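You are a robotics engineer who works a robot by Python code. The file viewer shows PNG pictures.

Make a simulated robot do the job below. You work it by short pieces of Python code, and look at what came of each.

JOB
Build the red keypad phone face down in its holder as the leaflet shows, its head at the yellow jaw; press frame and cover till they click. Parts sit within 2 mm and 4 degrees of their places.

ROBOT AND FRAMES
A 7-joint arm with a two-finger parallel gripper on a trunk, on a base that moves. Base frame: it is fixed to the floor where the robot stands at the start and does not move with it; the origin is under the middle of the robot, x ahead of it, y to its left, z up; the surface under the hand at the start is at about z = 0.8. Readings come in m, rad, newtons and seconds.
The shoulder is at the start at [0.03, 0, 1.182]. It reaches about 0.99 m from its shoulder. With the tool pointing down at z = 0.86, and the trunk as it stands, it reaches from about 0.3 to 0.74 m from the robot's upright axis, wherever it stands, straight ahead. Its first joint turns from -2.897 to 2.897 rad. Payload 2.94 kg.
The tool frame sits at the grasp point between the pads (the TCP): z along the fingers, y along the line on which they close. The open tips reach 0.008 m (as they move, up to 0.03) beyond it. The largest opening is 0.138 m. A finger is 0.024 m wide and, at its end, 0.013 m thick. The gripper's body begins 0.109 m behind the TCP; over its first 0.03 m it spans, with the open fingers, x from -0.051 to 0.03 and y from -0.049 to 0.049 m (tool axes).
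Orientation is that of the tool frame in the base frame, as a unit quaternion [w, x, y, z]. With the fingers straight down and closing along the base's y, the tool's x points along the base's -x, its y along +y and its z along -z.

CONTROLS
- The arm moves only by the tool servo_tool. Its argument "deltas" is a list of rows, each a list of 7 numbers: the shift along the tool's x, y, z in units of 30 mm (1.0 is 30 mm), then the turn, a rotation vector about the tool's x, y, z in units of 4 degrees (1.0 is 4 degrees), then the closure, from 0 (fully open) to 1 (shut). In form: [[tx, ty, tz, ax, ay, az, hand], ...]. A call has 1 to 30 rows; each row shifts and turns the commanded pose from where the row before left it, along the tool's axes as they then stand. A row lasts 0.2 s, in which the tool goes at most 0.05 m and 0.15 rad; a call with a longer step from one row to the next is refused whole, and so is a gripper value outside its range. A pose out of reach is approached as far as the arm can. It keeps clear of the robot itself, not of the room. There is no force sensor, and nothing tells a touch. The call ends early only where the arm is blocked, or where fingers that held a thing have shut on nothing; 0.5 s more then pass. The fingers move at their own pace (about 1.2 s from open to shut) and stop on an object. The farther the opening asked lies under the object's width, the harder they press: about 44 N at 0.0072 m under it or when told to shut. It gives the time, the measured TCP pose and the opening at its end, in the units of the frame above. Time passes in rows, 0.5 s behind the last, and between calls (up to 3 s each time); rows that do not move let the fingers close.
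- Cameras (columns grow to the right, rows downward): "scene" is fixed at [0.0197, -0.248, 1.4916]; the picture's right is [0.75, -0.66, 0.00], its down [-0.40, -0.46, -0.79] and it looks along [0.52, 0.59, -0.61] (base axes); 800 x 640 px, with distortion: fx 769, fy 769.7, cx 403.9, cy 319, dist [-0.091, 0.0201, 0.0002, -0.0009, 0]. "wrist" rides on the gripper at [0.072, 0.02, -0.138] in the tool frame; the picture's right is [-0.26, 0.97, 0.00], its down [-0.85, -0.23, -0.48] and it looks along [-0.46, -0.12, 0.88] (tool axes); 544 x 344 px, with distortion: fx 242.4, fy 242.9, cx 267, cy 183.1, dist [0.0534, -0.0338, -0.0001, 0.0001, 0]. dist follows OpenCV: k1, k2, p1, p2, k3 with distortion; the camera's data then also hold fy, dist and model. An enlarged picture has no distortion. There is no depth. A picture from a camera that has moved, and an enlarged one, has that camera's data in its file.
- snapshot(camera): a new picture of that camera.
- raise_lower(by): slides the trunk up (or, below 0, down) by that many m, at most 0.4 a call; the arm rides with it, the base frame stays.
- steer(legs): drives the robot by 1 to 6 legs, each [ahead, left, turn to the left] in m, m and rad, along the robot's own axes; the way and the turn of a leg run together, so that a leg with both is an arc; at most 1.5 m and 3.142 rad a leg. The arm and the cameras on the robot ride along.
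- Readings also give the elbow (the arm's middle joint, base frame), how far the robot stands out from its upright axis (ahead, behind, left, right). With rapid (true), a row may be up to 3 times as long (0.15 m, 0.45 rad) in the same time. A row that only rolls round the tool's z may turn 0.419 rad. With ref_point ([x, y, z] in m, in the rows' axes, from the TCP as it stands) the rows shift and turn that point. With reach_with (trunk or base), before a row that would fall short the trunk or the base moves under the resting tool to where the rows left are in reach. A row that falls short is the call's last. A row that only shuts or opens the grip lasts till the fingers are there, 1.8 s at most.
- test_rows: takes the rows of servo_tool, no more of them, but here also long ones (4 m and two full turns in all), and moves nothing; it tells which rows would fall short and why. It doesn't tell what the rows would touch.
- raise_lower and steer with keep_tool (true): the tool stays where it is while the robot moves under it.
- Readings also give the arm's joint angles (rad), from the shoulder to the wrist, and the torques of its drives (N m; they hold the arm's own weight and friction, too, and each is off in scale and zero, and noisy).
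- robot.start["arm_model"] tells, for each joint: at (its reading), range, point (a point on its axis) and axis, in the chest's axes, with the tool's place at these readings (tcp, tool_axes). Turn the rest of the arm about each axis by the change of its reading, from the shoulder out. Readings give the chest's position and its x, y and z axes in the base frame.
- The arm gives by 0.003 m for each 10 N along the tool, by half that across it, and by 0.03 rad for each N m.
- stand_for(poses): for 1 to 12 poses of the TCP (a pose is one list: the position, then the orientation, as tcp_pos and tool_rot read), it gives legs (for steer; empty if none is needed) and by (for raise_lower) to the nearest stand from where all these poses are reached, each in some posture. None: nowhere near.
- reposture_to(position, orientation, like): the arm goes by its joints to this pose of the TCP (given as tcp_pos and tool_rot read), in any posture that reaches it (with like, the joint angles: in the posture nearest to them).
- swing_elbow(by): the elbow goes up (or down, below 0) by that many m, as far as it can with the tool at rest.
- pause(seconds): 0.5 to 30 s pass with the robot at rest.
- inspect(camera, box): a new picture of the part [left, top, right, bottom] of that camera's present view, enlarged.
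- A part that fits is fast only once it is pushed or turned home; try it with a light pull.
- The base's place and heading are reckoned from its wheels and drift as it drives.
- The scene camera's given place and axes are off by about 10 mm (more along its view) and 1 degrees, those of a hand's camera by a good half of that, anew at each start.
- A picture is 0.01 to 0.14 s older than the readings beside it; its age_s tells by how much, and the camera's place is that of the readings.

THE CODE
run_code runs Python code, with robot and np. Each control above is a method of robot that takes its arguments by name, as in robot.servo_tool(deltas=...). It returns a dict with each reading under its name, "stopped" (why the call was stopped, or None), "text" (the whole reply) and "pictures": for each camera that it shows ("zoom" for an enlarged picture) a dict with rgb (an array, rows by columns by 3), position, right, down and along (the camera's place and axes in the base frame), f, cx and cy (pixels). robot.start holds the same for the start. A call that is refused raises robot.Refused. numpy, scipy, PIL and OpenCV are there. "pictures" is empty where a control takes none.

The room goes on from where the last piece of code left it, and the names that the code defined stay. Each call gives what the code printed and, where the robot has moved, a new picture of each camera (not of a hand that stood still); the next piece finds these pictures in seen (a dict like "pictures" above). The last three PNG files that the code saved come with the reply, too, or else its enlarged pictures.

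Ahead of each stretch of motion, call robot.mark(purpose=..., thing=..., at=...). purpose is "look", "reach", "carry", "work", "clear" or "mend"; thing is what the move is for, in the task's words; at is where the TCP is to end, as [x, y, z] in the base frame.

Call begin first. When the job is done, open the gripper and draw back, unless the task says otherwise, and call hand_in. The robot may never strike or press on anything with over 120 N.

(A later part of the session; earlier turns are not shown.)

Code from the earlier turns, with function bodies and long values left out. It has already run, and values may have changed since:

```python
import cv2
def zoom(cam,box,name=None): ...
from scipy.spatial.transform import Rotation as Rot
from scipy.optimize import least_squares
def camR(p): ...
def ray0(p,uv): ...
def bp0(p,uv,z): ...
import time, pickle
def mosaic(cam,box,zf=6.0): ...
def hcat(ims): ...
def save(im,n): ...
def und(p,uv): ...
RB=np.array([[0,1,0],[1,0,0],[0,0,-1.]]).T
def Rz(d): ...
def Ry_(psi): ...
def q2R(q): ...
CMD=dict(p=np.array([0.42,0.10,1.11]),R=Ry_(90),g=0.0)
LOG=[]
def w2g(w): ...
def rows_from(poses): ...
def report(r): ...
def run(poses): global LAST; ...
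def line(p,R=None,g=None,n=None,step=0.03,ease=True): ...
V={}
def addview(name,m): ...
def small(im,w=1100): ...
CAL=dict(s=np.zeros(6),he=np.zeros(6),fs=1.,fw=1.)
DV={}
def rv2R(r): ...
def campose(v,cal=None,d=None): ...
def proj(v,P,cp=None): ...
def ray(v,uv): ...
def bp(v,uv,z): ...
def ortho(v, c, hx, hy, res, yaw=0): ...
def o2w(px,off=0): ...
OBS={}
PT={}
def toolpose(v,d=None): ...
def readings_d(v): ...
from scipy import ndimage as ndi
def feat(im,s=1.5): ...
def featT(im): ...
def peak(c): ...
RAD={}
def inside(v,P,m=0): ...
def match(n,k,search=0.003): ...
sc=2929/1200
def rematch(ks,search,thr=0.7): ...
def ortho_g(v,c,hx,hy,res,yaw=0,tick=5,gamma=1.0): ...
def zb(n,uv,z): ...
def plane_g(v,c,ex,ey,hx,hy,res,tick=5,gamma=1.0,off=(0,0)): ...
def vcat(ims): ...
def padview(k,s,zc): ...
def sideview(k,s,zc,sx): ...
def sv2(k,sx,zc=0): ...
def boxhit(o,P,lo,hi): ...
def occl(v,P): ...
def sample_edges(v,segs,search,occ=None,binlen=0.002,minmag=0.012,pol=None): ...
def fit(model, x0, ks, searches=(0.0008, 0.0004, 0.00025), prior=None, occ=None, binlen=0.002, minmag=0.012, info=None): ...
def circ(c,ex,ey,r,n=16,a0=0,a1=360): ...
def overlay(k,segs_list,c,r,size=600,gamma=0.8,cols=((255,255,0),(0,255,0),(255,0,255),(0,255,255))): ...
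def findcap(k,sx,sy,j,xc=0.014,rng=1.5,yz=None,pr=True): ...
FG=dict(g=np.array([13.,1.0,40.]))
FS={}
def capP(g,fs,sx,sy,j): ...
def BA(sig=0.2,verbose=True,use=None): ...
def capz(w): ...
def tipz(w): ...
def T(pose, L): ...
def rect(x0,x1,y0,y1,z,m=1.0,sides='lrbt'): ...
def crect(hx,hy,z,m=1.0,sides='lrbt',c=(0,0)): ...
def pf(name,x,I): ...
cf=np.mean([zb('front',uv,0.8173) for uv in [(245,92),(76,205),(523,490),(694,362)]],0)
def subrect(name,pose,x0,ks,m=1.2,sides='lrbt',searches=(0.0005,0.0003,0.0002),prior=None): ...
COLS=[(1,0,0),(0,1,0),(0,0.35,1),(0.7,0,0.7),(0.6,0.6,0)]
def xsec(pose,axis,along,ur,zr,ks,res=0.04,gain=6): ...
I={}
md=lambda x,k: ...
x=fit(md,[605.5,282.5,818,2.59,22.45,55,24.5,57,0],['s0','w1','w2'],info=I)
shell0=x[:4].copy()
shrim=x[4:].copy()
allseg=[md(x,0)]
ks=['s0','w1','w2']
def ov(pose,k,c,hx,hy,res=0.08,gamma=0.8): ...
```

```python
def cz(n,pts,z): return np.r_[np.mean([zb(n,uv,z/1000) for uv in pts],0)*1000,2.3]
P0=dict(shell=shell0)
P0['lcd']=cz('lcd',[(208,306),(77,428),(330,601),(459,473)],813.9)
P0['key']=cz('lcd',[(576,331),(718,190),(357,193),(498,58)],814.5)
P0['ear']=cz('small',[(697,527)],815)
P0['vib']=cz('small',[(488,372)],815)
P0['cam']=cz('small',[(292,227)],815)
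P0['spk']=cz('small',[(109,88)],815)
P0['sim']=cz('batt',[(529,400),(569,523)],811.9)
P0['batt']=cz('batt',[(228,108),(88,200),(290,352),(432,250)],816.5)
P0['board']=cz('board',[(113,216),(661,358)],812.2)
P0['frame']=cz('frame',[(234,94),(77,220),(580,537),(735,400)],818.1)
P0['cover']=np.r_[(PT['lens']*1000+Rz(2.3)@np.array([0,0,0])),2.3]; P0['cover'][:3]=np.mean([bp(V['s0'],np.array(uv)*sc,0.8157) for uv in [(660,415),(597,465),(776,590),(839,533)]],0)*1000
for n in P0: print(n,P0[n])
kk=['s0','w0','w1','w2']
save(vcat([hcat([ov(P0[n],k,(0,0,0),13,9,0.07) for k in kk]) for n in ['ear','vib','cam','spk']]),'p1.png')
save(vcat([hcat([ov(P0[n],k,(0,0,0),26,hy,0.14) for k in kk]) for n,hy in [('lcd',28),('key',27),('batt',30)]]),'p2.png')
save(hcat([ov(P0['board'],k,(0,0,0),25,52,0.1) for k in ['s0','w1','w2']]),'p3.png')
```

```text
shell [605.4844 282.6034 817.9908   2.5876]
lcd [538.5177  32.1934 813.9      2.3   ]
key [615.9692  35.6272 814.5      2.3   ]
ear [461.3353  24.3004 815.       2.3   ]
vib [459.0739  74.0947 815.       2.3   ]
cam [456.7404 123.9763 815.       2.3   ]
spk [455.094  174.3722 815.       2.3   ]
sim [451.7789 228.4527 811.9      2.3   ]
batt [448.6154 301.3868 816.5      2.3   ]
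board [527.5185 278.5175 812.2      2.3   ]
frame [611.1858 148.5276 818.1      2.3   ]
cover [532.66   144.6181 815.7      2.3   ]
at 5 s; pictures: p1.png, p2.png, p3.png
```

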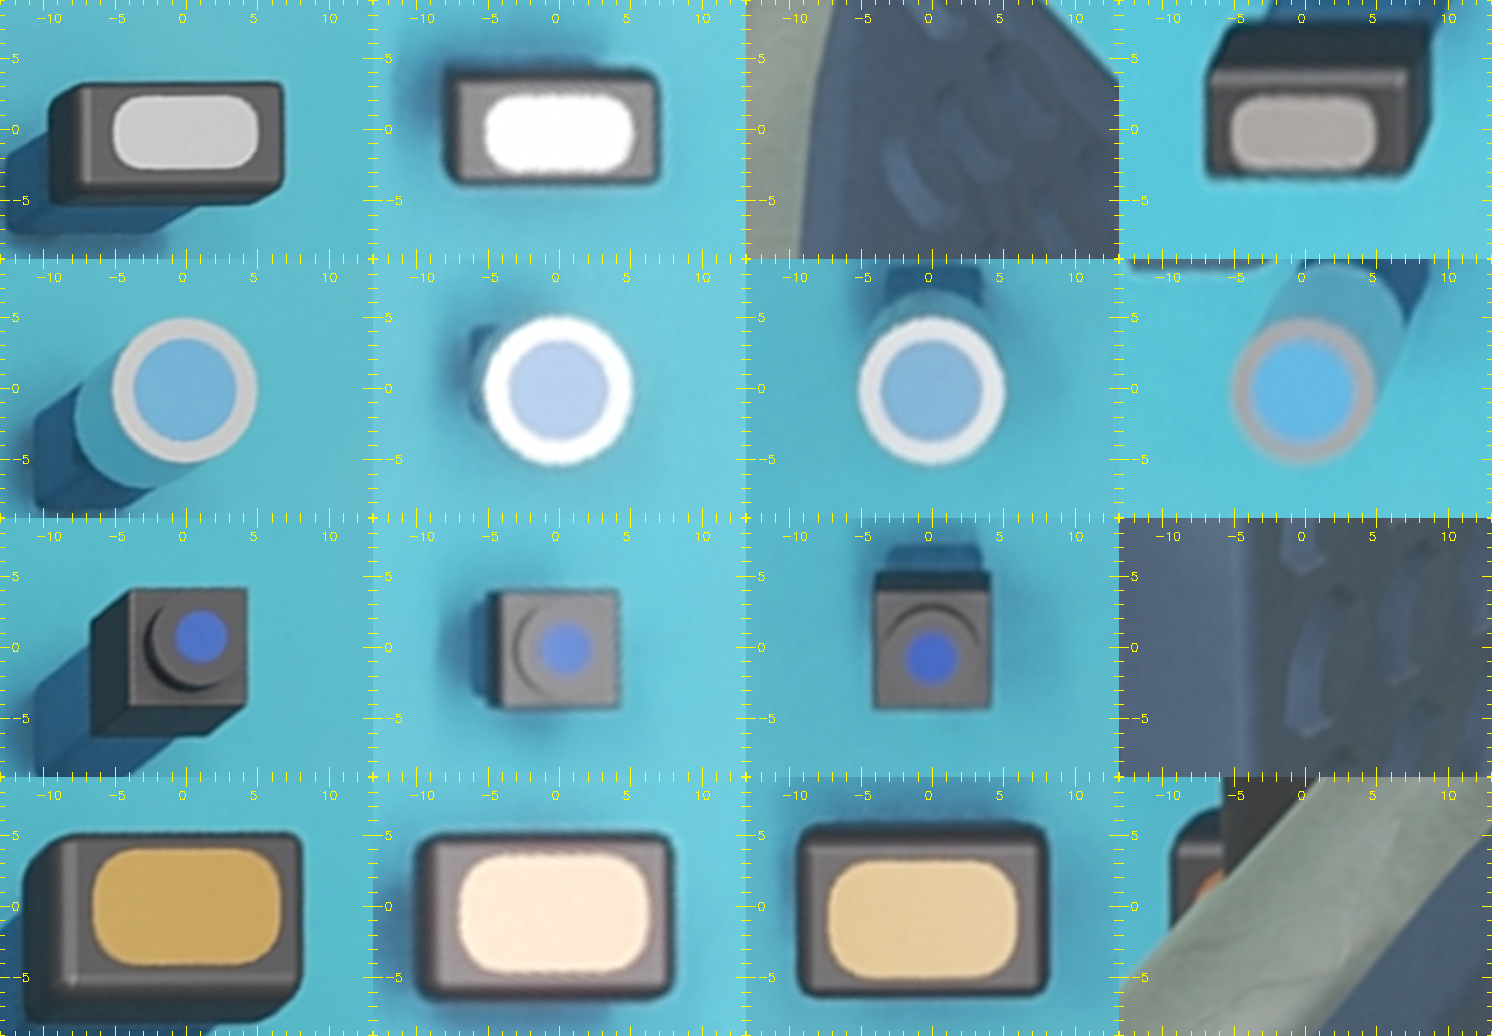

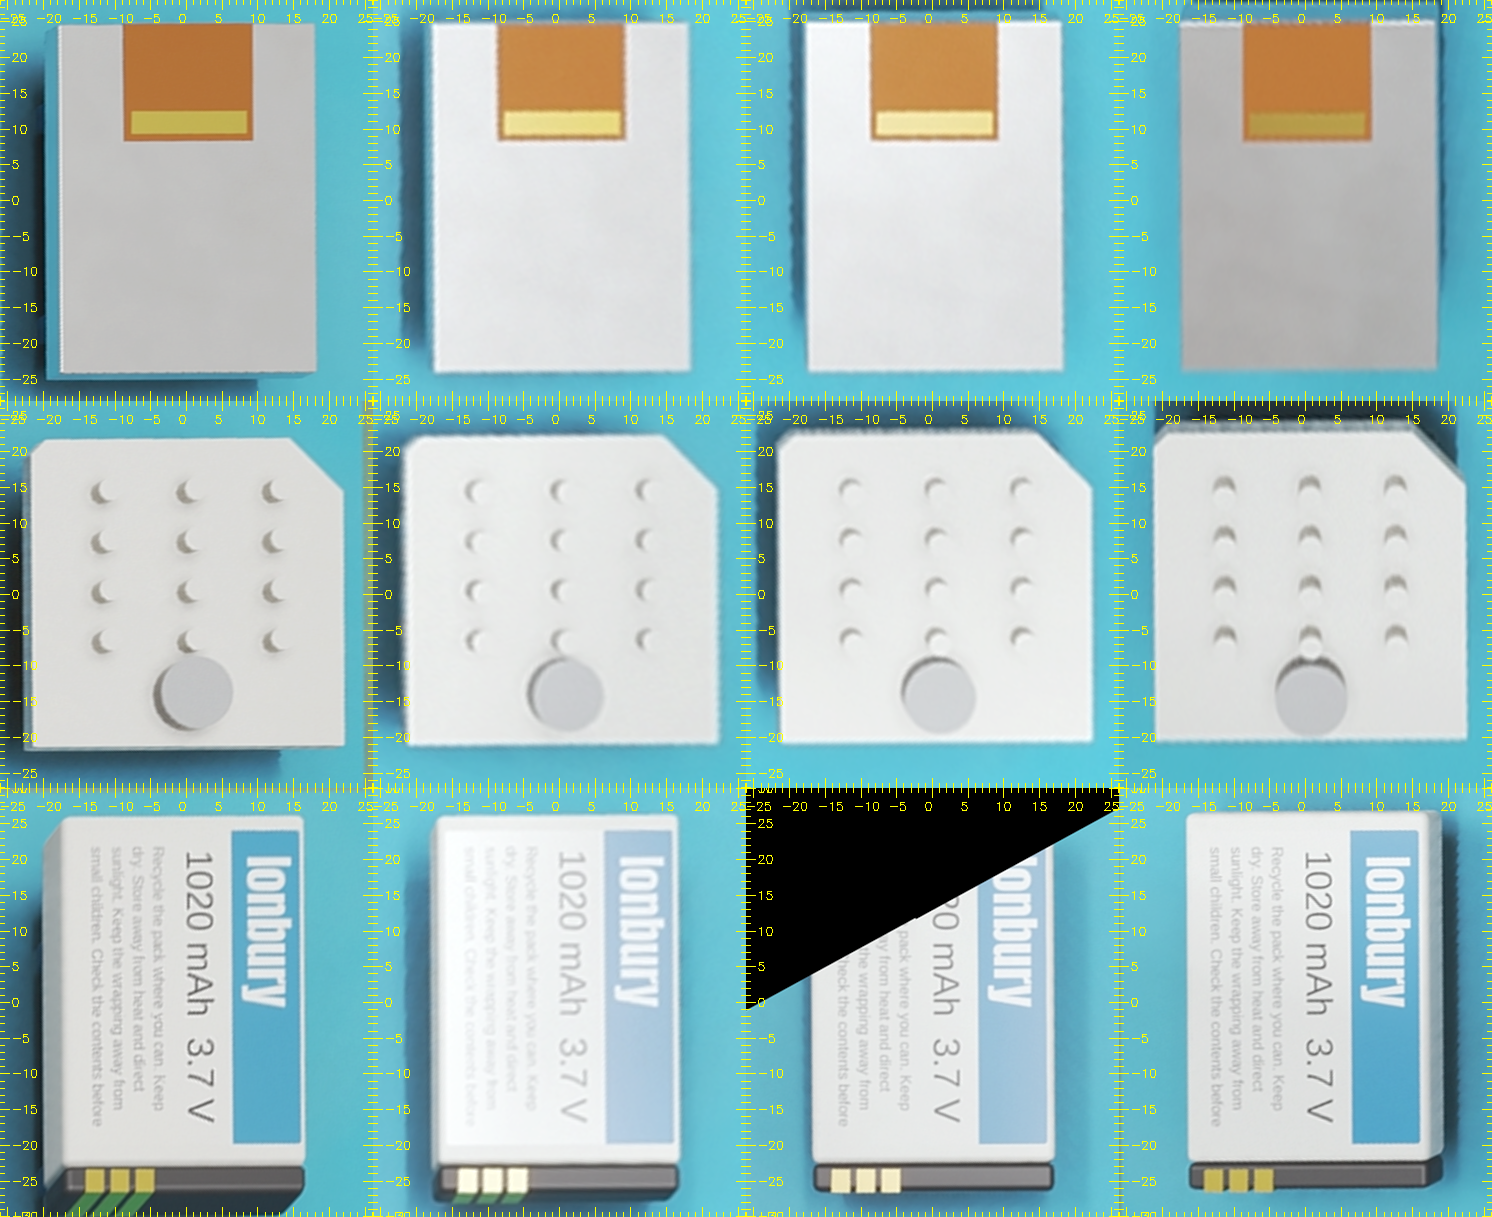

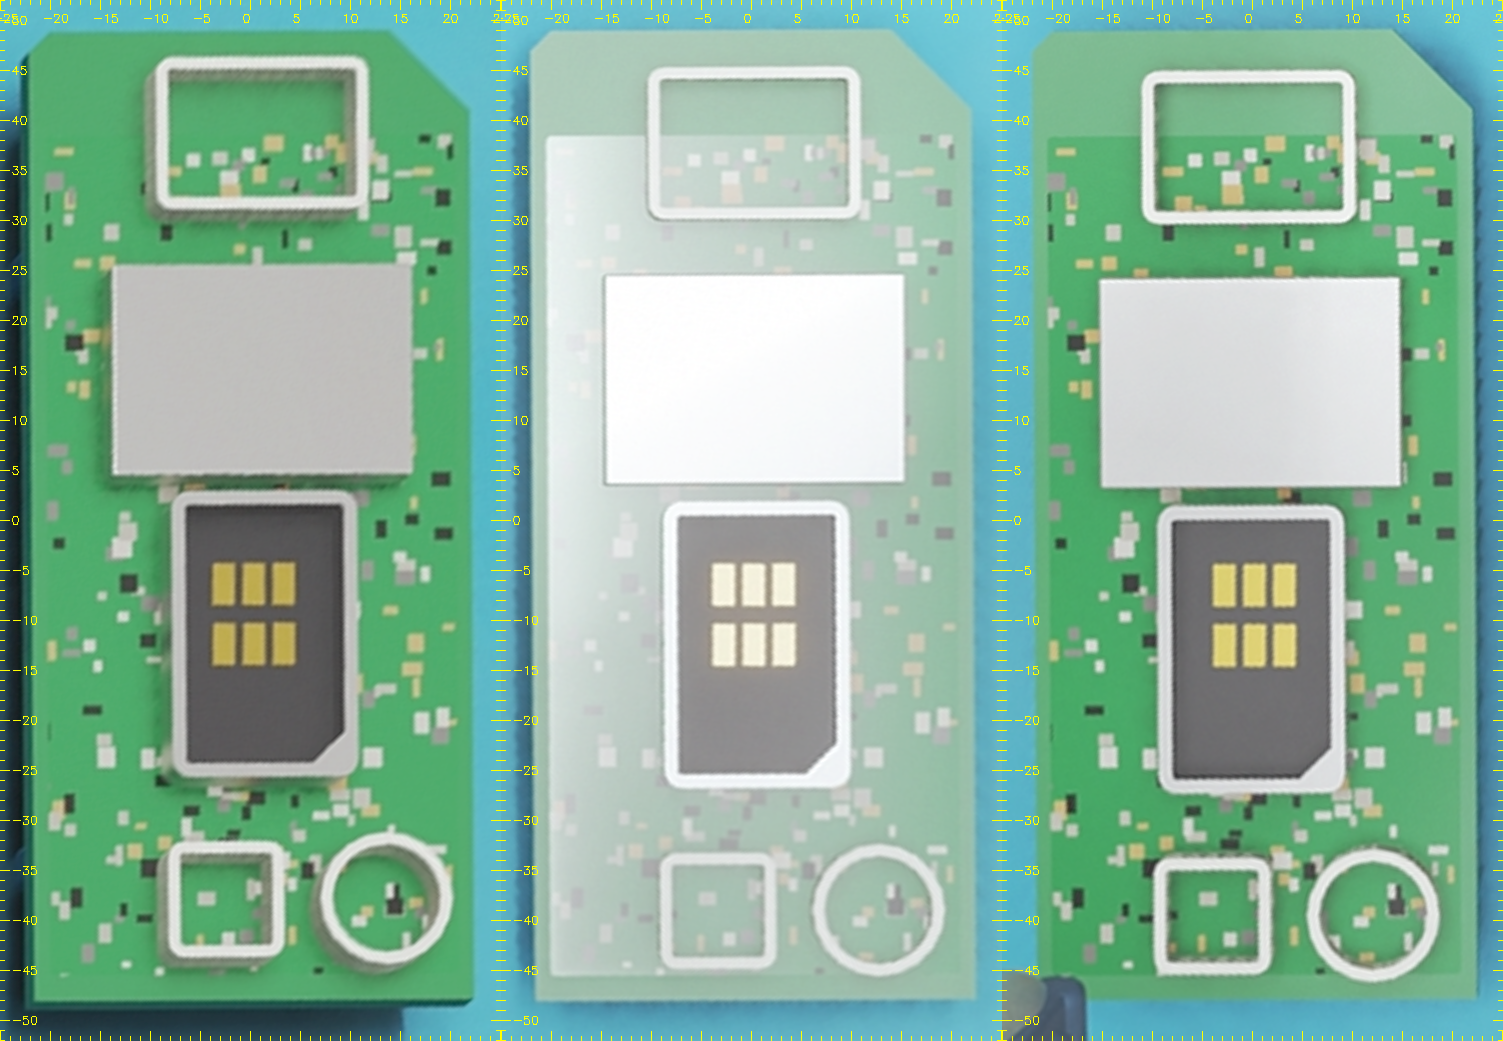

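```python
EX=np.array([1.,0,0]);EY=np.array([0,1.,0])
def lc(cx,cy,z,r,n=16,a0=0,a1=360): return [tuple(map(tuple,s)) for s in circ(np.array([cx,cy,z],float),EX,EY,r,n,a0,a1)]
def rrect(hx,hy,z,r,c=(0,0)):
    s=crect(hx,hy,z,r,c=c)
    for sx,sy,a in [(1,1,0),(-1,1,90),(-1,-1,180),(1,-1,270)]: s+=lc(c[0]+sx*(hx-r),c[1]+sy*(hy-r),z,r,2,a,a+90)
    return s
MOD={}; ims=[]
def fitpart(n,fn,d0,ks,dp=(0,0,0,0),r=0.012,prior=None,searches=(0.0007,0.0004,0.00025)):
    I={}; x=fit(lambda x,k:T(x[:4],fn(x[4:])),np.r_[P0[n]+dp,d0],ks,searches,info=I,prior=prior,binlen=0.0015); pf(n,x,I); P0[n]=x[:4].copy(); MOD[n]=fn(x[4:])
    ims.append(hcat([overlay(k,[T(P0[n],MOD[n])],P0[n][:3]/1000,r,370) for k in (ks[0],ks[-1])])); return x
fitpart('ear',lambda d:rrect(d[0],d[1],0,d[2]),[5.05,2.55,2.0],['s0','w0','w2'],(0,-.2,0,0))
fitpart('vib',lambda d:lc(0,0,0,d[0])+lc(0,0,0,d[1]),[5,3.55],['s0','w0','w2','w1'],(0,-.1,0,0),prior=[5,5,5,.01,5,5])
fitpart('cam',lambda d:crect(d[0],d[0],0,0.7)+lc(0,0,d[1],d[2],10),[4.1,1.5,1.8],['s0','w0','w1'])
fitpart('spk',lambda d:rrect(d[0],d[1],0,d[2]),[6.55,4.1,3],['s0','w0','w1'],(-.6,-.5,1,0),r=0.014)
fitpart('lcd',lambda d:crect(d[0],d[1],0,2)+rect(-d[2],d[2],d[3],24,d[4],1,'lrb')+rect(-d[5],d[5],d[6],d[7],d[4],0.5,'bt'),[18,24.5,9,8,0.1,8,9,12],['s0','w0','w1','w2'],(.3,.4,0,0),r=.032)
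fitpart('key',lambda d:rect(-d[0],d[0],-d[1],d[1],0,3,'lb')+[((d[0],-d[1]+1,0),(d[0],12,0)),((-18,d[1],0),(13,d[1],0))]+lc(0,d[2],d[3],d[4]),[21.8,21.5,-14.7,1,5],['s0','w0','w1','w2'],(.7,.8,-.6,0),r=.032)
fitpart('board',lambda d:rect(-d[0],d[0],-d[1],d[1],0,3,'lb')+[((d[0],-d[1]+1,0),(d[0],39,0)),((-18,d[1],0),(13,d[1],0))],[22,48.5],['s0','w0','w1','w2'],(.2,.5,0,0),r=.055)
save(vcat([hcat(ims[0:2]),hcat(ims[2:4]),hcat(ims[4:6])]),'p1.png')
allseg=[]; ks=['s0','w1','w2']; B=P0['board']
subrect('spk socket in',B,[-9.4,9.4,30.6,43.6,1.5],ks); subrect('spk socket out',B,[-10.6,10.6,29.5,44.7,1.5],ks,m=2)
subrect('shield',B,[-15,15,3,24,1.5],ks)
subrect('sim in',B,[-8,8,-25.9,0,1.5],ks,m=3.5); subrect('sim out',B,[-9.3,9.3,-27.2,1.3,1.5],ks,m=2.5)
subrect('cam in',B,[-8.2,1.1,-44.1,-34.9,1.5],ks); subrect('cam out',B,[-9.3,2.2,-45.3,-33.7,1.5],ks,m=2)
I={}; x=fit(lambda x,k:T(B,lc(x[0],x[1],x[2],x[3])+lc(x[0],x[1],x[2],x[4])),[12.5,-39.5,1.5,5.4,6.6],ks,(0.0005,0.0003),info=I); pf('vib socket',x,I)
kk=['s0','w0','w1','w2']
save(vcat([hcat([ov(P0['frame'],k,(0,0,0),28,61,0.15,0.6) for k in kk]),hcat([ov(P0['sim'],k,(0,0,0),14,15,0.075) for k in kk])]),'p2.png')
save(hcat([ov(P0['cover'],k,(0,0,0),28,61,0.15) for k in kk]),'p3.png')
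```

```text
ear [461.26  24.07 815.04   2.7    5.06   2.55   2.53] sd [0.02 0.02 0.03 0.46 0.03 0.02 0.1 ] {'s0': 16, 'w0': 16, 'w2': 16} med 0.08 inl 0.94
vib [458.97  73.95 815.03   2.3    5.03   3.55] sd [0.02 0.01 0.02 0.01 0.01 0.01] {'s0': 32, 'w0': 32, 'w2': 7, 'w1': 32} med 0.13 inl 1.0
cam [456.71 123.86 815.36   2.33   4.16   1.27   1.71] sd [0.02 0.02 0.03 0.4  0.01 0.04 0.02] {'s0': 30, 'w0': 30, 'w1': 30} med 0.18 inl 0.97
spk [454.45 173.7  816.06   2.64   6.55   4.05   3.59] sd [0.02 0.02 0.03 0.33 0.03 0.02 0.09] {'s0': 26, 'w0': 26, 'w1': 26} med 0.16 inl 1.0
lcd [538.84  32.61 813.66   2.63  17.92  24.42   9.01   7.92   0.29   8.     8.91  12.06] sd [0.01 0.01 0.01 0.02 0.01 0.01 0.01 0.02 0.02 5.   0.02 0.02] {'s0': 151, 'w0': 151, 'w1': 151, 'w2': 143} med 0.1 inl 0.94
key [616.63  36.16 813.95   2.63  21.89  21.58 -14.5    1.38   4.98] sd [0.01 0.01 0.01 0.03 0.01 0.01 0.02 0.02 0.01] {'s0': 108, 'w0': 109, 'w1': 104, 'w2': 109} med 0.12 inl 0.98
board [527.67 279.07 812.1    2.61  22.03  48.51] sd [0.   0.01 0.01 0.01 0.   0.01] {'s0': 165, 'w0': 131, 'w1': 165, 'w2': 161} med 0.1 inl 1.0
spk socket in [-9.41  9.41 30.57 43.38  1.66] sd [0.02 0.02 0.02 0.01 0.02] {'s0': 26, 'w1': 26, 'w2': 26} med 0.07 inl 1.0
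spk socket out [-10.57  10.58  29.39  44.54   1.67] sd [0.02 0.02 0.02 0.01 0.02] {'s0': 30, 'w1': 30, 'w2': 30} med 0.07 inl 1.0
shield [-14.88  14.88   3.13  23.84   1.46] sd [0.02 0.02 0.01 0.01 0.02] {'s0': 46, 'w1': 46, 'w2': 46} med 0.26 inl 0.97
sim in [ -7.91   7.9  -25.88  -0.09   1.65] sd [0.02 0.02 0.02 0.02 0.02] {'s0': 26, 'w1': 26, 'w2': 26} med 0.03 inl 1.0
sim out [ -9.26   9.27 -27.27   1.29   1.66] sd [0.01 0.01 0.02 0.02 0.02] {'s0': 38, 'w1': 38, 'w2': 38} med 0.07 inl 0.98
cam in [ -8.6    0.61 -44.1  -34.88   1.68] sd [0.03 0.03 0.03 0.03 0.03] {'s0': 12, 'w1': 12, 'w2': 12} med 0.07 inl 1.0
cam out [ -9.78   1.79 -45.25 -33.7    1.67] sd [0.03 0.03 0.02 0.02 0.03] {'s0': 16, 'w1': 16, 'w2': 16} med 0.08 inl 1.0
vib socket [ 11.98 -39.47   1.7    5.31   6.48] sd [0.01 0.01 0.02 0.01 0.01] {'s0': 32, 'w1': 32, 'w2': 32} med 0.07 inl 1.0
at 5 s; pictures: p1.png, p2.png, p3.png
```

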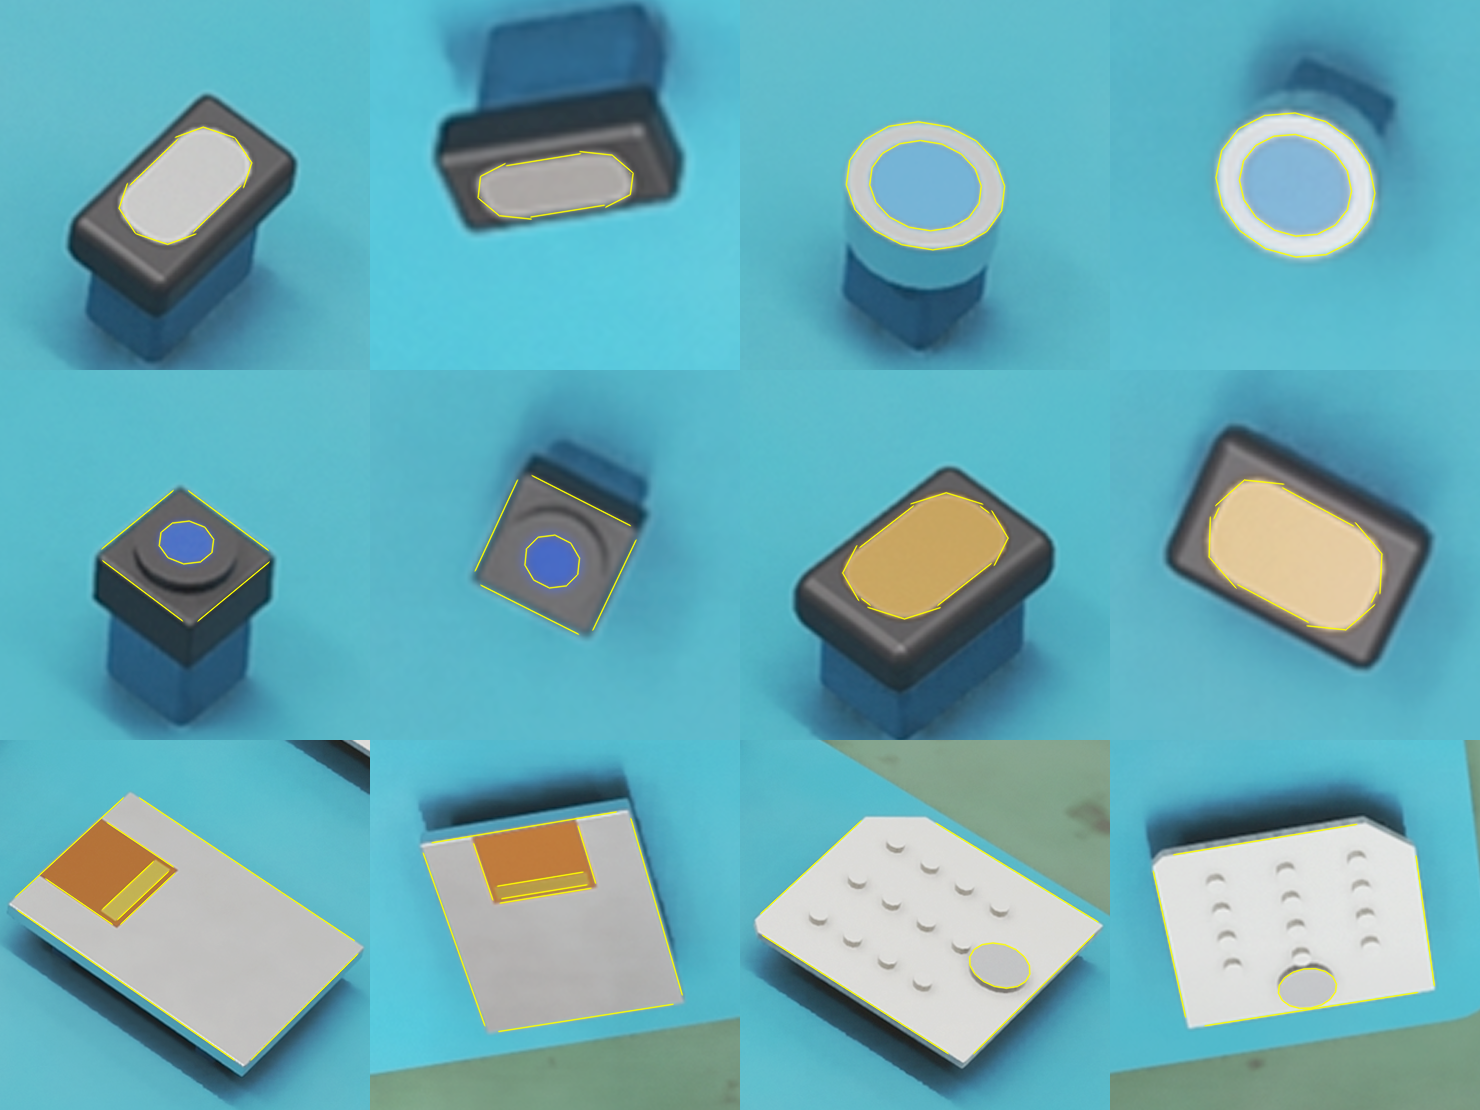

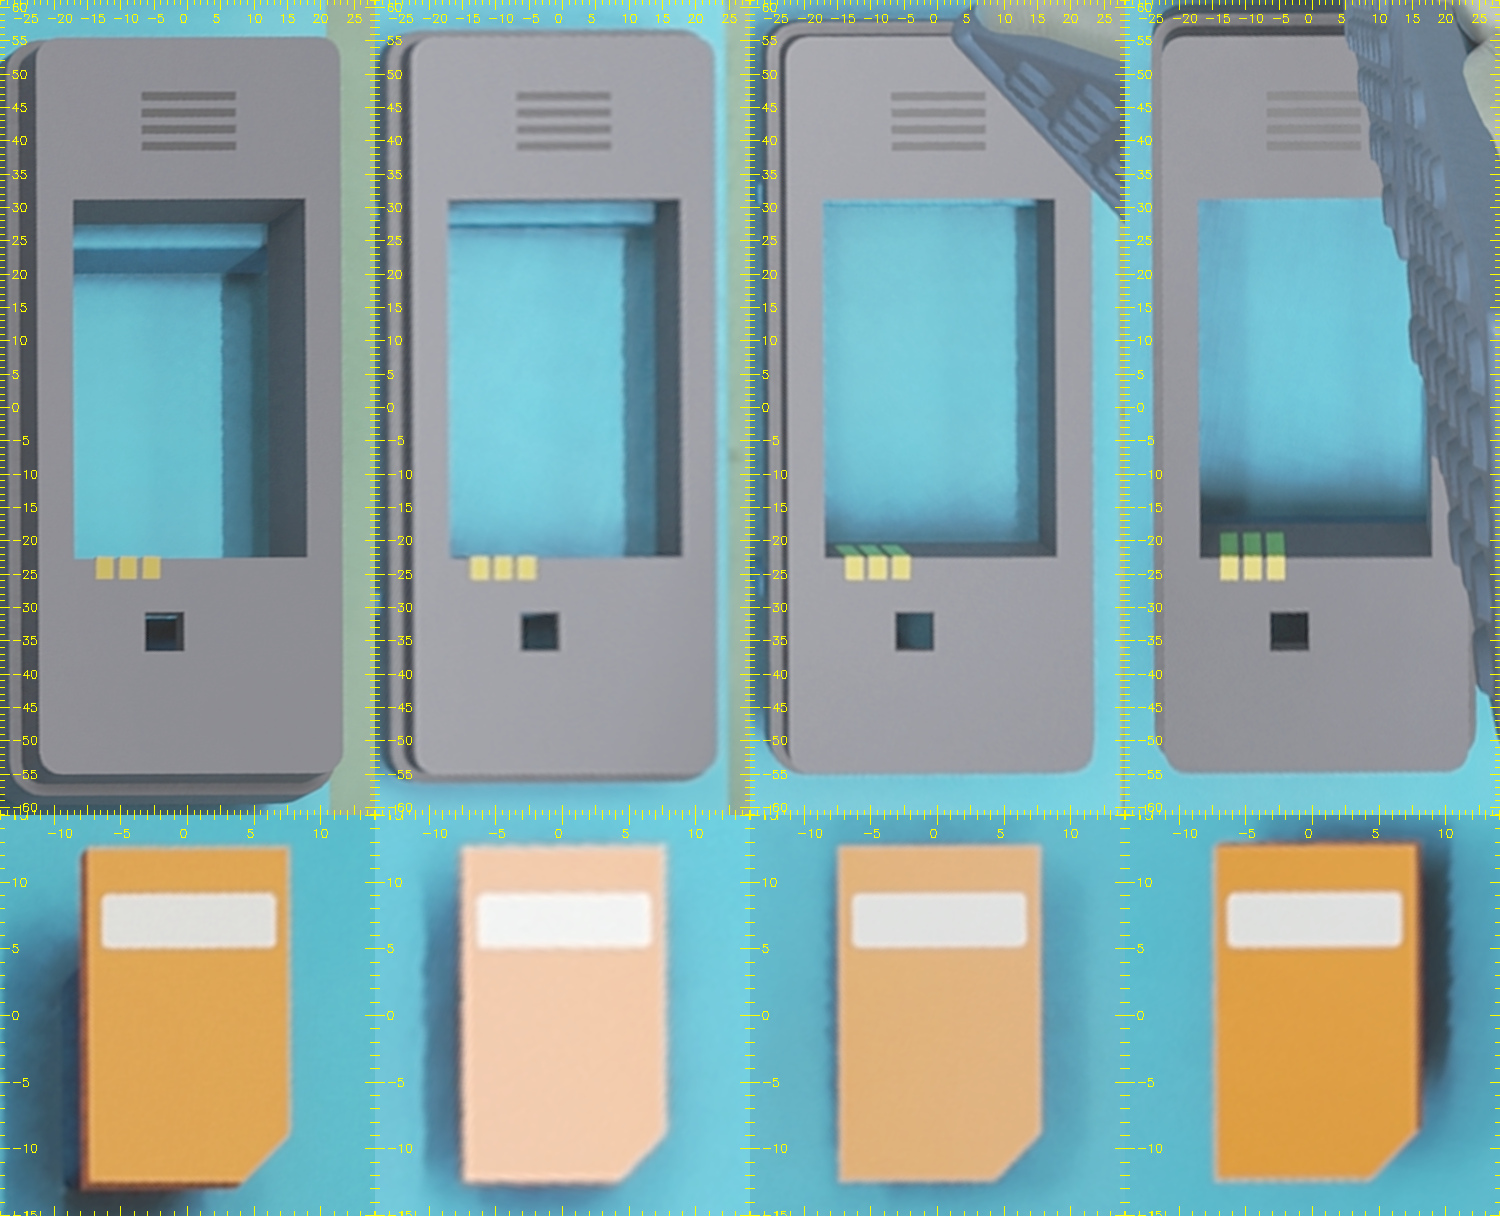

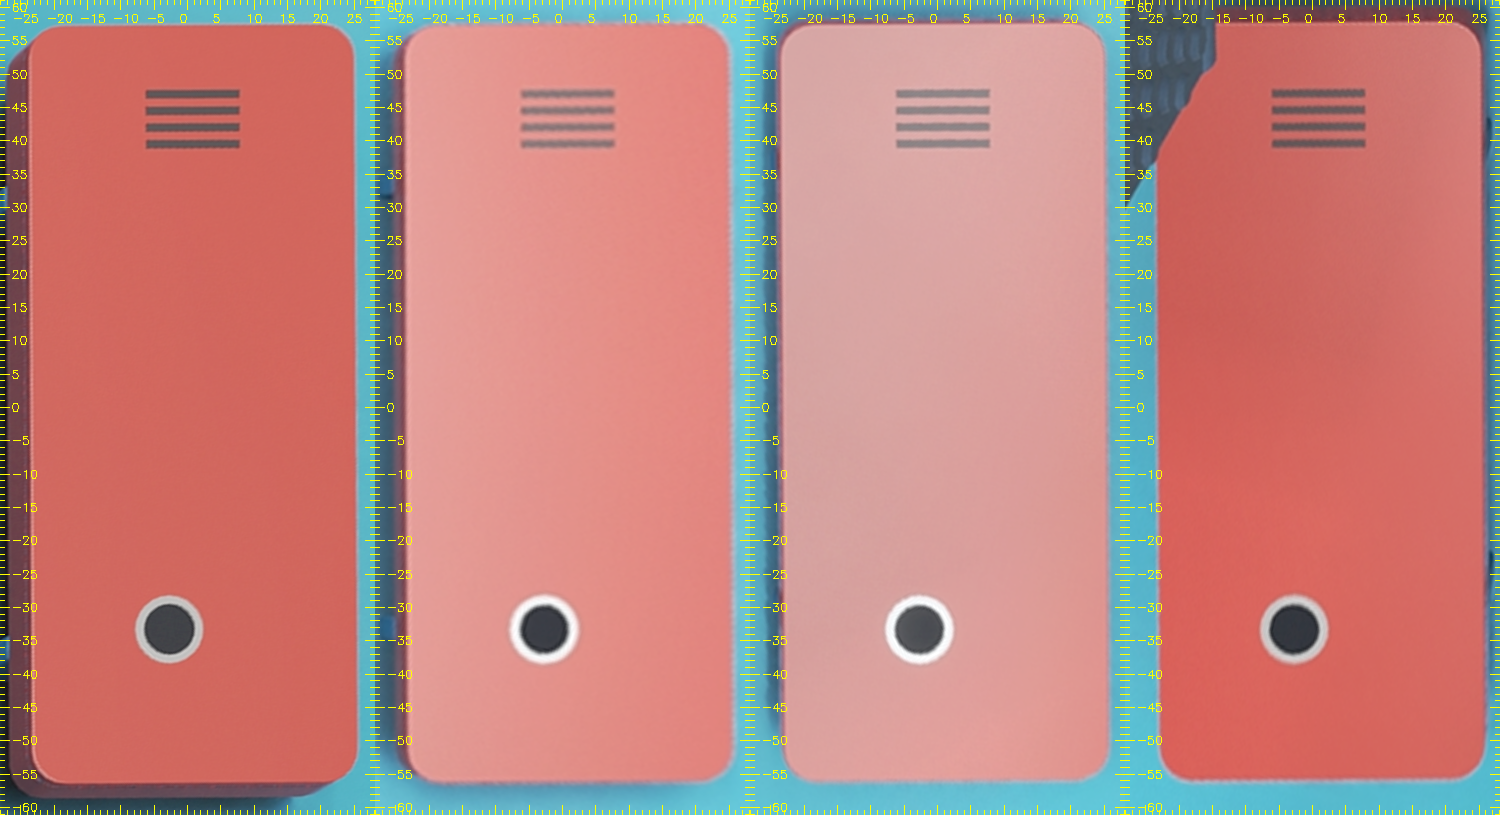

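```python
ims=[]; A4=['s0','w0','w1','w2']
fitpart('sim',lambda d:rect(-d[0],d[0],-d[1],d[1],0,0.7,'lt')+[((d[0],-8,0),(d[0],12,0)),((-7,-d[1],0),(3.5,-d[1],0))]+rect(-d[2],d[2],d[3],d[4],0.05,0.7),[7.5,12.5,6.5,5,9],A4,(.2,.15,0,.3),r=0.018)
fitpart('batt',lambda d:rect(d[0],d[1],-20,24,0,1)+rect(-14.05,-11.45,-26,-23.3,0.1,0.3,'lr')+rect(-10.55,-7.95,-26,-23.3,0.1,0.3,'lr')+rect(-7.05,-4.45,-26,-23.3,0.1,0.3,'lr'),[6.4,15.8],['s0','w0','w2'],(0,0,0,.3),r=0.035)
def grill(y0,hw): return [((-6,y0+2.5*i+s*hw,0),(6,y0+2.5*i+s*hw,0)) for i in range(4) for s in(-1,1)]
fitpart('frame',lambda d:crect(d[0],d[1],0,6)+rect(-d[2],d[2],d[3],d[4],0,1)+crect(d[5],d[5],0,0.6,c=(d[6],d[7])),[22.6,55.1,17.4,-22.7,31,2.9,-4,-33.7],A4,(.5,.2,0,.3),r=0.06)
fitpart('cover',lambda d:lc(-4,-33.75,0,d[0])+lc(-4,-33.75,0,d[1])+grill(d[2],d[3])+[((s*7,d[2]+2.5*i-.4,0),(s*7,d[2]+2.5*i+.4,0)) for i in range(4) for s in(-1,1)],[5.1,3.75,39,.6],A4,(1.1,.5,0,.3),r=0.06)
save(vcat([hcat(ims[0:2]),hcat(ims[2:4])]),'p1.png')
P0['holder']=np.r_[np.mean([zb('holder',uv,0.813) for uv in [(330,125),(98,243),(445,509),(681,375)]],0)*1000,1.4]; P0['holder'][2]=816
save(vcat([hcat([ov(P0['holder'],k,(0,yy,0),42,22,0.11,0.6) for k in ['s0','w0']]) for yy in (50,-50)]),'p2.png')
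```

```text
sim [451.97 228.63 811.76   2.55   7.59  12.59   6.53   4.93   9.03] sd [0.01 0.01 0.01 0.06 0.01 0.01 0.02 0.02 0.02] {'s0': 65, 'w0': 65, 'w1': 65, 'w2': 65} med 0.11 inl 0.99
batt [448.37 301.48 816.47   2.62   6.64  16.17] sd [0.02 0.02 0.01 0.03 0.03 0.03] {'s0': 72, 'w0': 72, 'w2': 72} med 0.07 inl 1.0
frame [611.59 148.89 818.05   2.57  22.84  55.28  17.45 -22.89  30.93   2.91  -3.97 -33.96] sd [0.01 0.01 0.01 0.01 0.01 0.01 0.01 0.01 0.01 0.01 0.02 0.02] {'s0': 302, 'w0': 302, 'w1': 276, 'w2': 183} med 0.1 inl 0.99
cover [533.74 145.13 815.64   2.63   5.03   3.7   39.08   0.62] sd [0.01 0.01 0.01 0.02 0.01 0.01 0.01 0.01] {'s0': 104, 'w0': 104, 'w1': 104, 'w2': 104} med 0.07 inl 1.0
at 5 s; pictures: p1.png, p2.png
```

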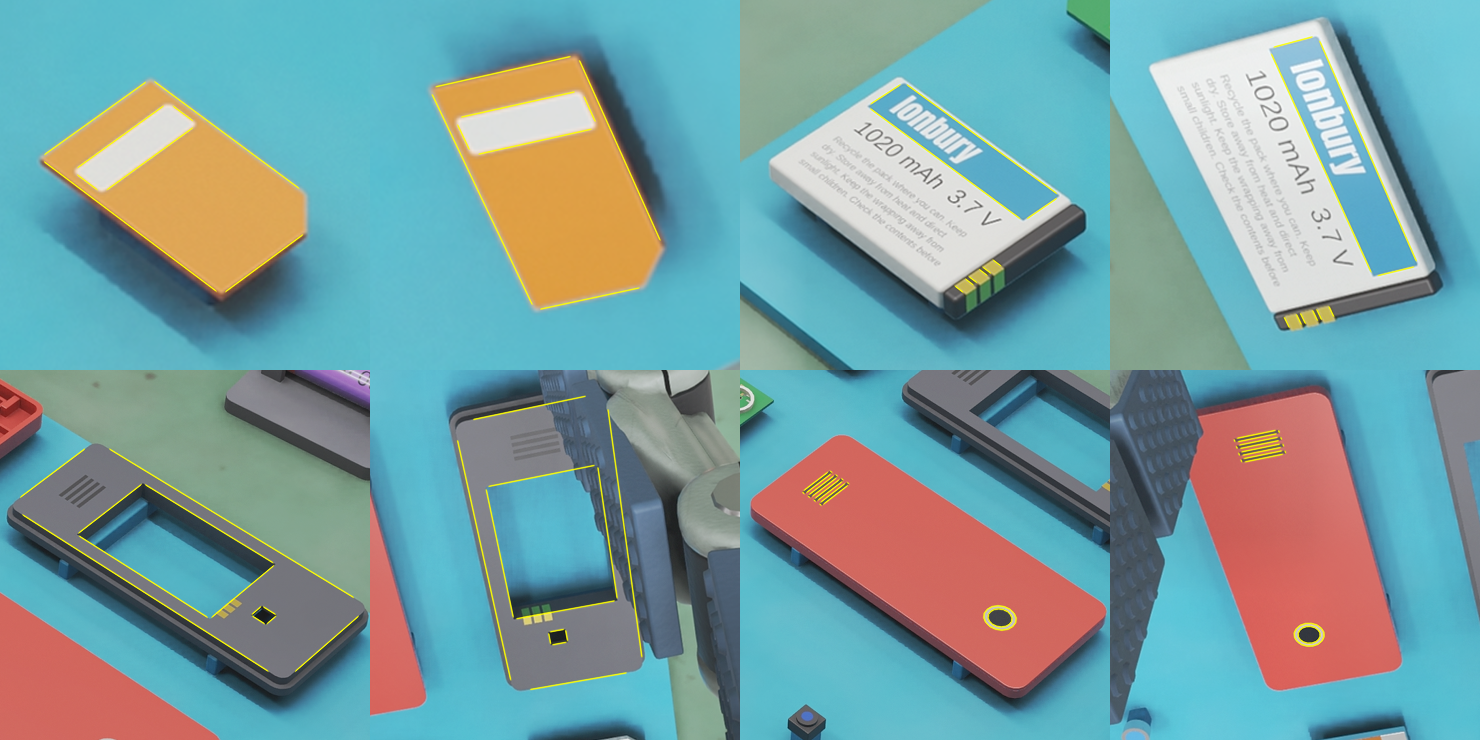

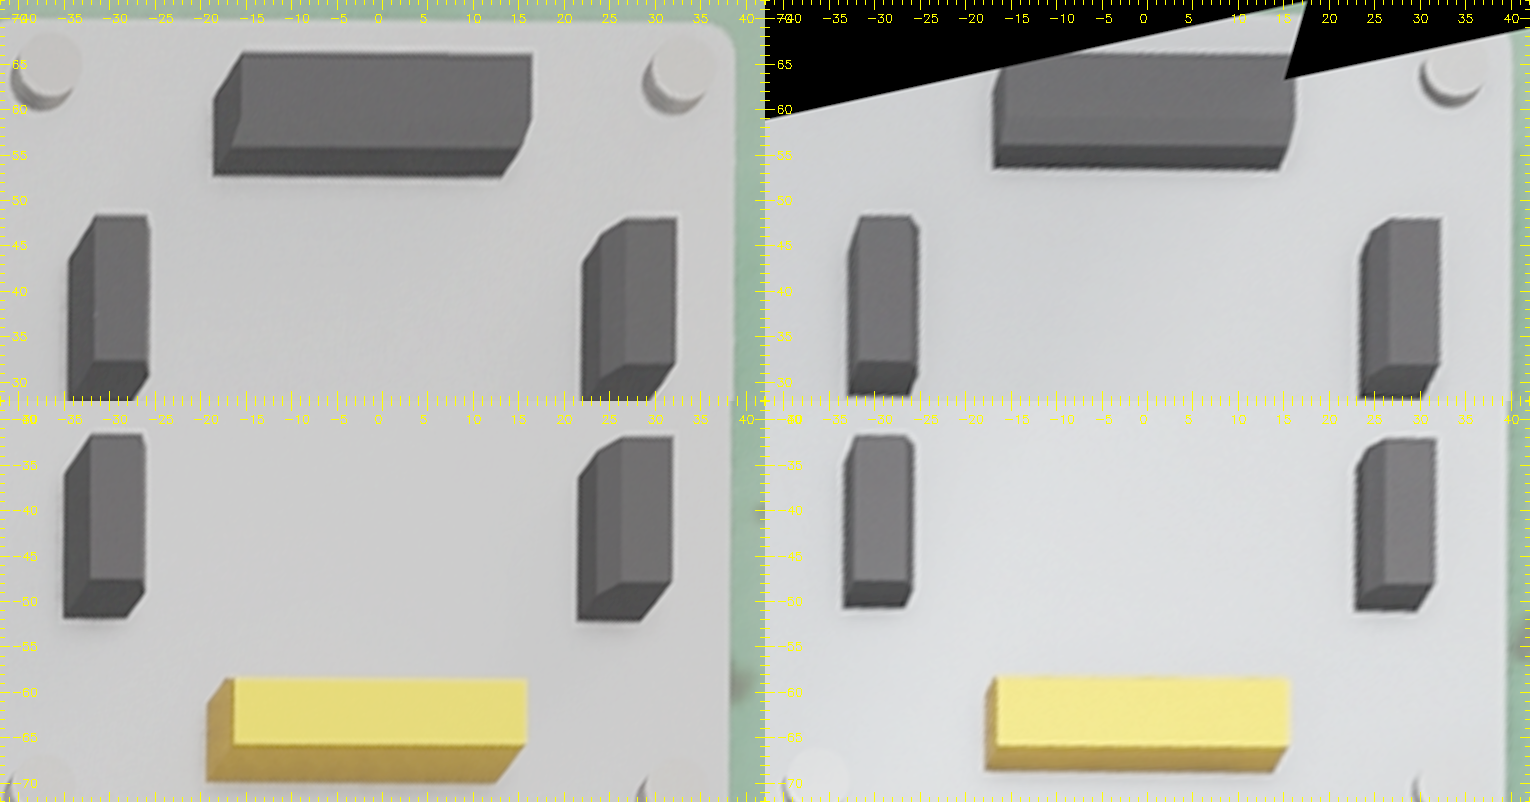

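```python
def hold(d):
    xo,ya,yb,xe,ye,zb_,xi,yi=d; s=[]
    for sy in(-1,1):
        for sx in(-1,1):
            s+=[((sx*xo,sy*33,0),(sx*xo,sy*47,0)),((sx*27.5,sy*ya,0),(sx*31.5,sy*ya,0)),((sx*27.5,sy*yb,0),(sx*31.5,sy*yb,0)),((sx*xe,sy*60,0),(sx*xe,sy*65.5,0))]
        s+=[((-15,sy*ye,0),(15,sy*ye,0))]
    return s
def holdb(d):
    xo,ya,yb,xe,ye,zb_,xi,yi=d; s=[]
    for sy in(-1,1): s+=[((-xo,sy*33,zb_),(-xo,sy*47,zb_)),((xi,sy*33,zb_),(xi,sy*47,zb_))]
    s+=[((-15,-ye,zb_),(15,-ye,zb_)),((-15,yi,zb_),(15,yi,zb_))]
    return s
ims=[]; P0['holder'][3]=1.1
x=fitpart('holder',lambda d:hold(d)+holdb(d),[32,32,48,16,66,-4,25,57.5],['s0','w0'],(0,.1,0,0),r=0.07); hd=x[4:].copy(); MOD['holder']=hold(hd)
MOD['shell']=crect(shrim[0],shrim[1],0,9)+crect(shrim[2],shrim[3],shrim[4],7)+rect(-18.47,18.47,-41.94,7.97,-2.44,1.2)
def dump():
    pickle.dump(dict(CAL=CAL,DV=DV,PT=PT,P0=P0,MOD=MOD,CMD=CMD,FG=FG,FS=FS,LOG=LOG),open('state.pkl','wb'))
dump()
save(overlay('s0',[T(P0['holder'],hold(hd)+holdb(hd))],P0['holder'][:3]/1000,0.075,900),'p1.png')
```

```text
holder [501.02 486.44 816.34   1.07  31.99  31.96  47.97  16.    65.98  -4.42  24.88  57.32] sd [0.02 0.04 0.04 0.01 0.01 0.02 0.02 0.02 0.01 0.02 0.02 0.03] {'s0': 192, 'w0': 174} med 0.07 inl 0.99
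at 5 s; pictures: p1.png
```

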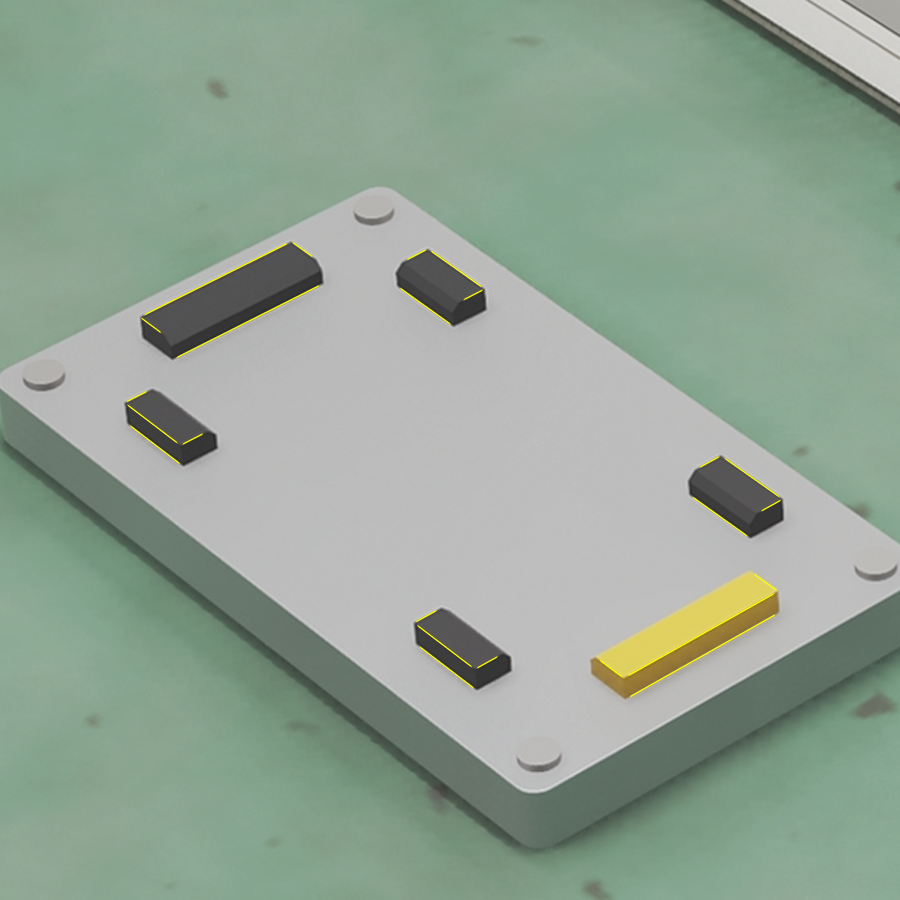

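```python
for n in PT:
    if n.startswith('T') and sum((k,n) in OBS for k in V)<2: PT[n]=bp(V['s0'],OBS[('s0',n)],0.8)
OWNER=dict(lens='cover',Gcg='cover',Gfg='frame',Glcd='lcd',Gb1='batt',Gb2='batt',cont='board',Gpc1='board',Gpc2='board',Gpc3='board',Gpc4='board',Gpc5='board')
NOW={n:p.copy() for n,p in P0.items()}   # present poses of resting things
MOVED=set()
def spline(pts,R=None,g=None,vmax=0.04,gat=0.0,n=None,rend=1.0):
    # bezier from the commanded pose through control points
    C=np.array([CMD['p']]+[np.array(p,float) for p in pts]); R=CMD['R'] if R is None else R; g=CMD['g'] if g is None else g
    from scipy.special import comb
    t=np.linspace(0,1,400); m=len(C)-1; Bz=sum(comb(m,i)*(t**i*(1-t)**(m-i))[:,None]*C[i] for i in range(m+1))
    s=np.r_[0,np.cumsum(np.linalg.norm(np.diff(Bz,axis=0),axis=1))]; rv=Rot.from_matrix(R@CMD['R'].T).as_rotvec()
    if n is None: n=int(np.ceil(max(1.5*s[-1]/vmax,np.linalg.norm(rv)/0.09,4)))
    out=[]
    for i in range(1,n+1):
        u=i/n; u=u*u*(3-2*u)
        out.append((np.array([np.interp(u*s[-1],s,Bz[:,j]) for j in range(3)]),Rot.from_rotvec(min(1,u/rend)*rv).as_matrix()@CMD['R'],g if u>=gat else CMD['g']))
    return out
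def locate(k,edges=(),search=0.003,occ=None,pts=True):
    v=V[k]; st=v['stop']; a,b=readings_d(v); pr=np.r_[b[:3],(a[3:]+b[3:])/2]; DV.setdefault(st,pr.copy()); ps=np.array([.0008]*3+[.0015]*3)
    def rob(e,c): return np.sign(e)*np.sqrt(c*np.log1p(e*e/c))
    Pm=np.zeros((0,3));Um=np.zeros((0,2))
    for se in ((search,0.001) if pts else ()):
        ms=[]
        for n in PT:
            OBS.pop((k,n),None)
            if OWNER.get(n) in MOVED or not inside(v,PT[n],20) or np.linalg.norm(PT[n]-v['tcp'])>0.33: continue
            if occl(v,PT[n]+RAD[n]*np.array([[1,1,0],[1,-1,0],[-1,1,0],[-1,-1,0]])).any(): continue
            m=match(n,k,se)
            if m is not None and m[1]>(0.85 if n.startswith('T') else 0.7): ms.append((n,m[0]))
        if not ms: break
        Pm=np.array([PT[n] for n,_ in ms]); Um=np.array([u for _,u in ms])
        f=lambda d,s: np.r_[rob((proj(v,Pm,campose(v,d=d))-Um).ravel()/s,2),(d-pr)/ps]
        for s in (3,0.4): DV[st]=least_squares(f,DV[st],x_scale=1e-3,args=(s,)).x
        e=np.linalg.norm(proj(v,Pm)-Um,axis=1)
        for (n,u),ee in zip(ms,e):
            if ee<1.5: OBS[(k,n)]=u
    ne=0;em=0
    if edges:
        S=np.concatenate([T(NOW[n],MOD[n]) if isinstance(n,str) else n for n in edges])
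        for se in ((0.0006,0.0003) if len(Pm)>=4 else (0.0012,0.0006,0.0003)):
            o=sample_edges(v,S,se,occ,minmag=0.03); si,t,c,nd,mg=[np.array([e[j] for e in o]) for j in range(5)]; P=S[si,0]+t[:,None]*(S[si,1]-S[si,0])
            def f(d):
                cp=campose(v,d=d); return np.r_[rob((proj(v,Pm,cp)-Um).ravel()/0.4,2),rob(((proj(v,P,cp)-c)*nd).sum(1)/(se*3000),2),(d-pr)/ps]
            DV[st]=least_squares(f,DV[st],x_scale=1e-3).x
        ne=len(P); em=np.median(np.abs(((proj(v,P)-c)*nd).sum(1)))
    p,R=toolpose(v); e=np.linalg.norm(proj(v,Pm)-Um,axis=1) if len(Pm) else [0]
    print(k,'pts',len(Pm),'med',np.median(e).round(2),'edges',ne,round(em,2),'| tcp',(p*1000).round(2),'rot',np.degrees(Rot.from_matrix(R@RB.T).as_rotvec()).round(2),'| true-cmd',(DV[st][:3]*1000).round(2),np.degrees(DV[st][3:]).round(2),'tip z',round((p+R[:,2]*tipz(v['w']))[2]*1000,2))
    return p,R
def sbox(P,hw=66,hh=53):
    ps=robot.start['pictures']['scene']; u=proj(V['s0'],P); x=(u[0]-V['s0']['cx'])/V['s0']['f']; y=(u[1]-V['s0']['cy'])/V['s0']['f']; r2=x*x+y*y; d=1-0.091*r2+0.0201*r2*r2
    c=(403.9+769*x*d,319+769.7*y*d); return [c[0]-hw,c[1]-hh,c[0]+hw,c[1]+hh]
def look(wbox=(60,0,500,260),zf=4,sc=True,sP=None):
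    st=len(LOG)
    for k in list(V):
        if V[k]['stop']<st-2: V[k].pop('L',None)
    addview('w%d'%st,mosaic('wrist',list(wbox),zf))
    if sc: addview('s%d'%st,mosaic('scene',sbox(CMD['p']+[0,0,-0.005] if sP is None else sP)))
    return 'w%d'%st,'s%d'%st
robot.mark(purpose='reach',thing='red front shell',at=[0.6055,0.2826,0.8424])
tgt=np.array([0.6050,0.2826,0.853])
r=run(spline([tgt+[0,0,0.04],tgt],Ry_(2.65),w2g(0.060),vmax=0.025))
kw,ks_=look(); locate(kw,['shell','board'])
save(small(V[kw]['rgb'],1200),'p1.png'); save(V[ks_]['rgb'],'p2.png')
```

```text
t 6.2 stopped None tcp [0.6054 0.2832 0.8512] meas-cmd mm [ 0.4  0.6 -1.8] rot err deg [0.08 0.24 0.27] w 0.0587
w3 pts 10 med 0.3 edges 399 0.11 | tcp [605.32 283.09 853.24] rot [0.07 0.18 2.93] | true-cmd [0.32 0.49 0.24] [0.07 0.18 0.28] tip z 823.84
at 6 s; pictures: scene, wrist, p1.png, p2.png
```

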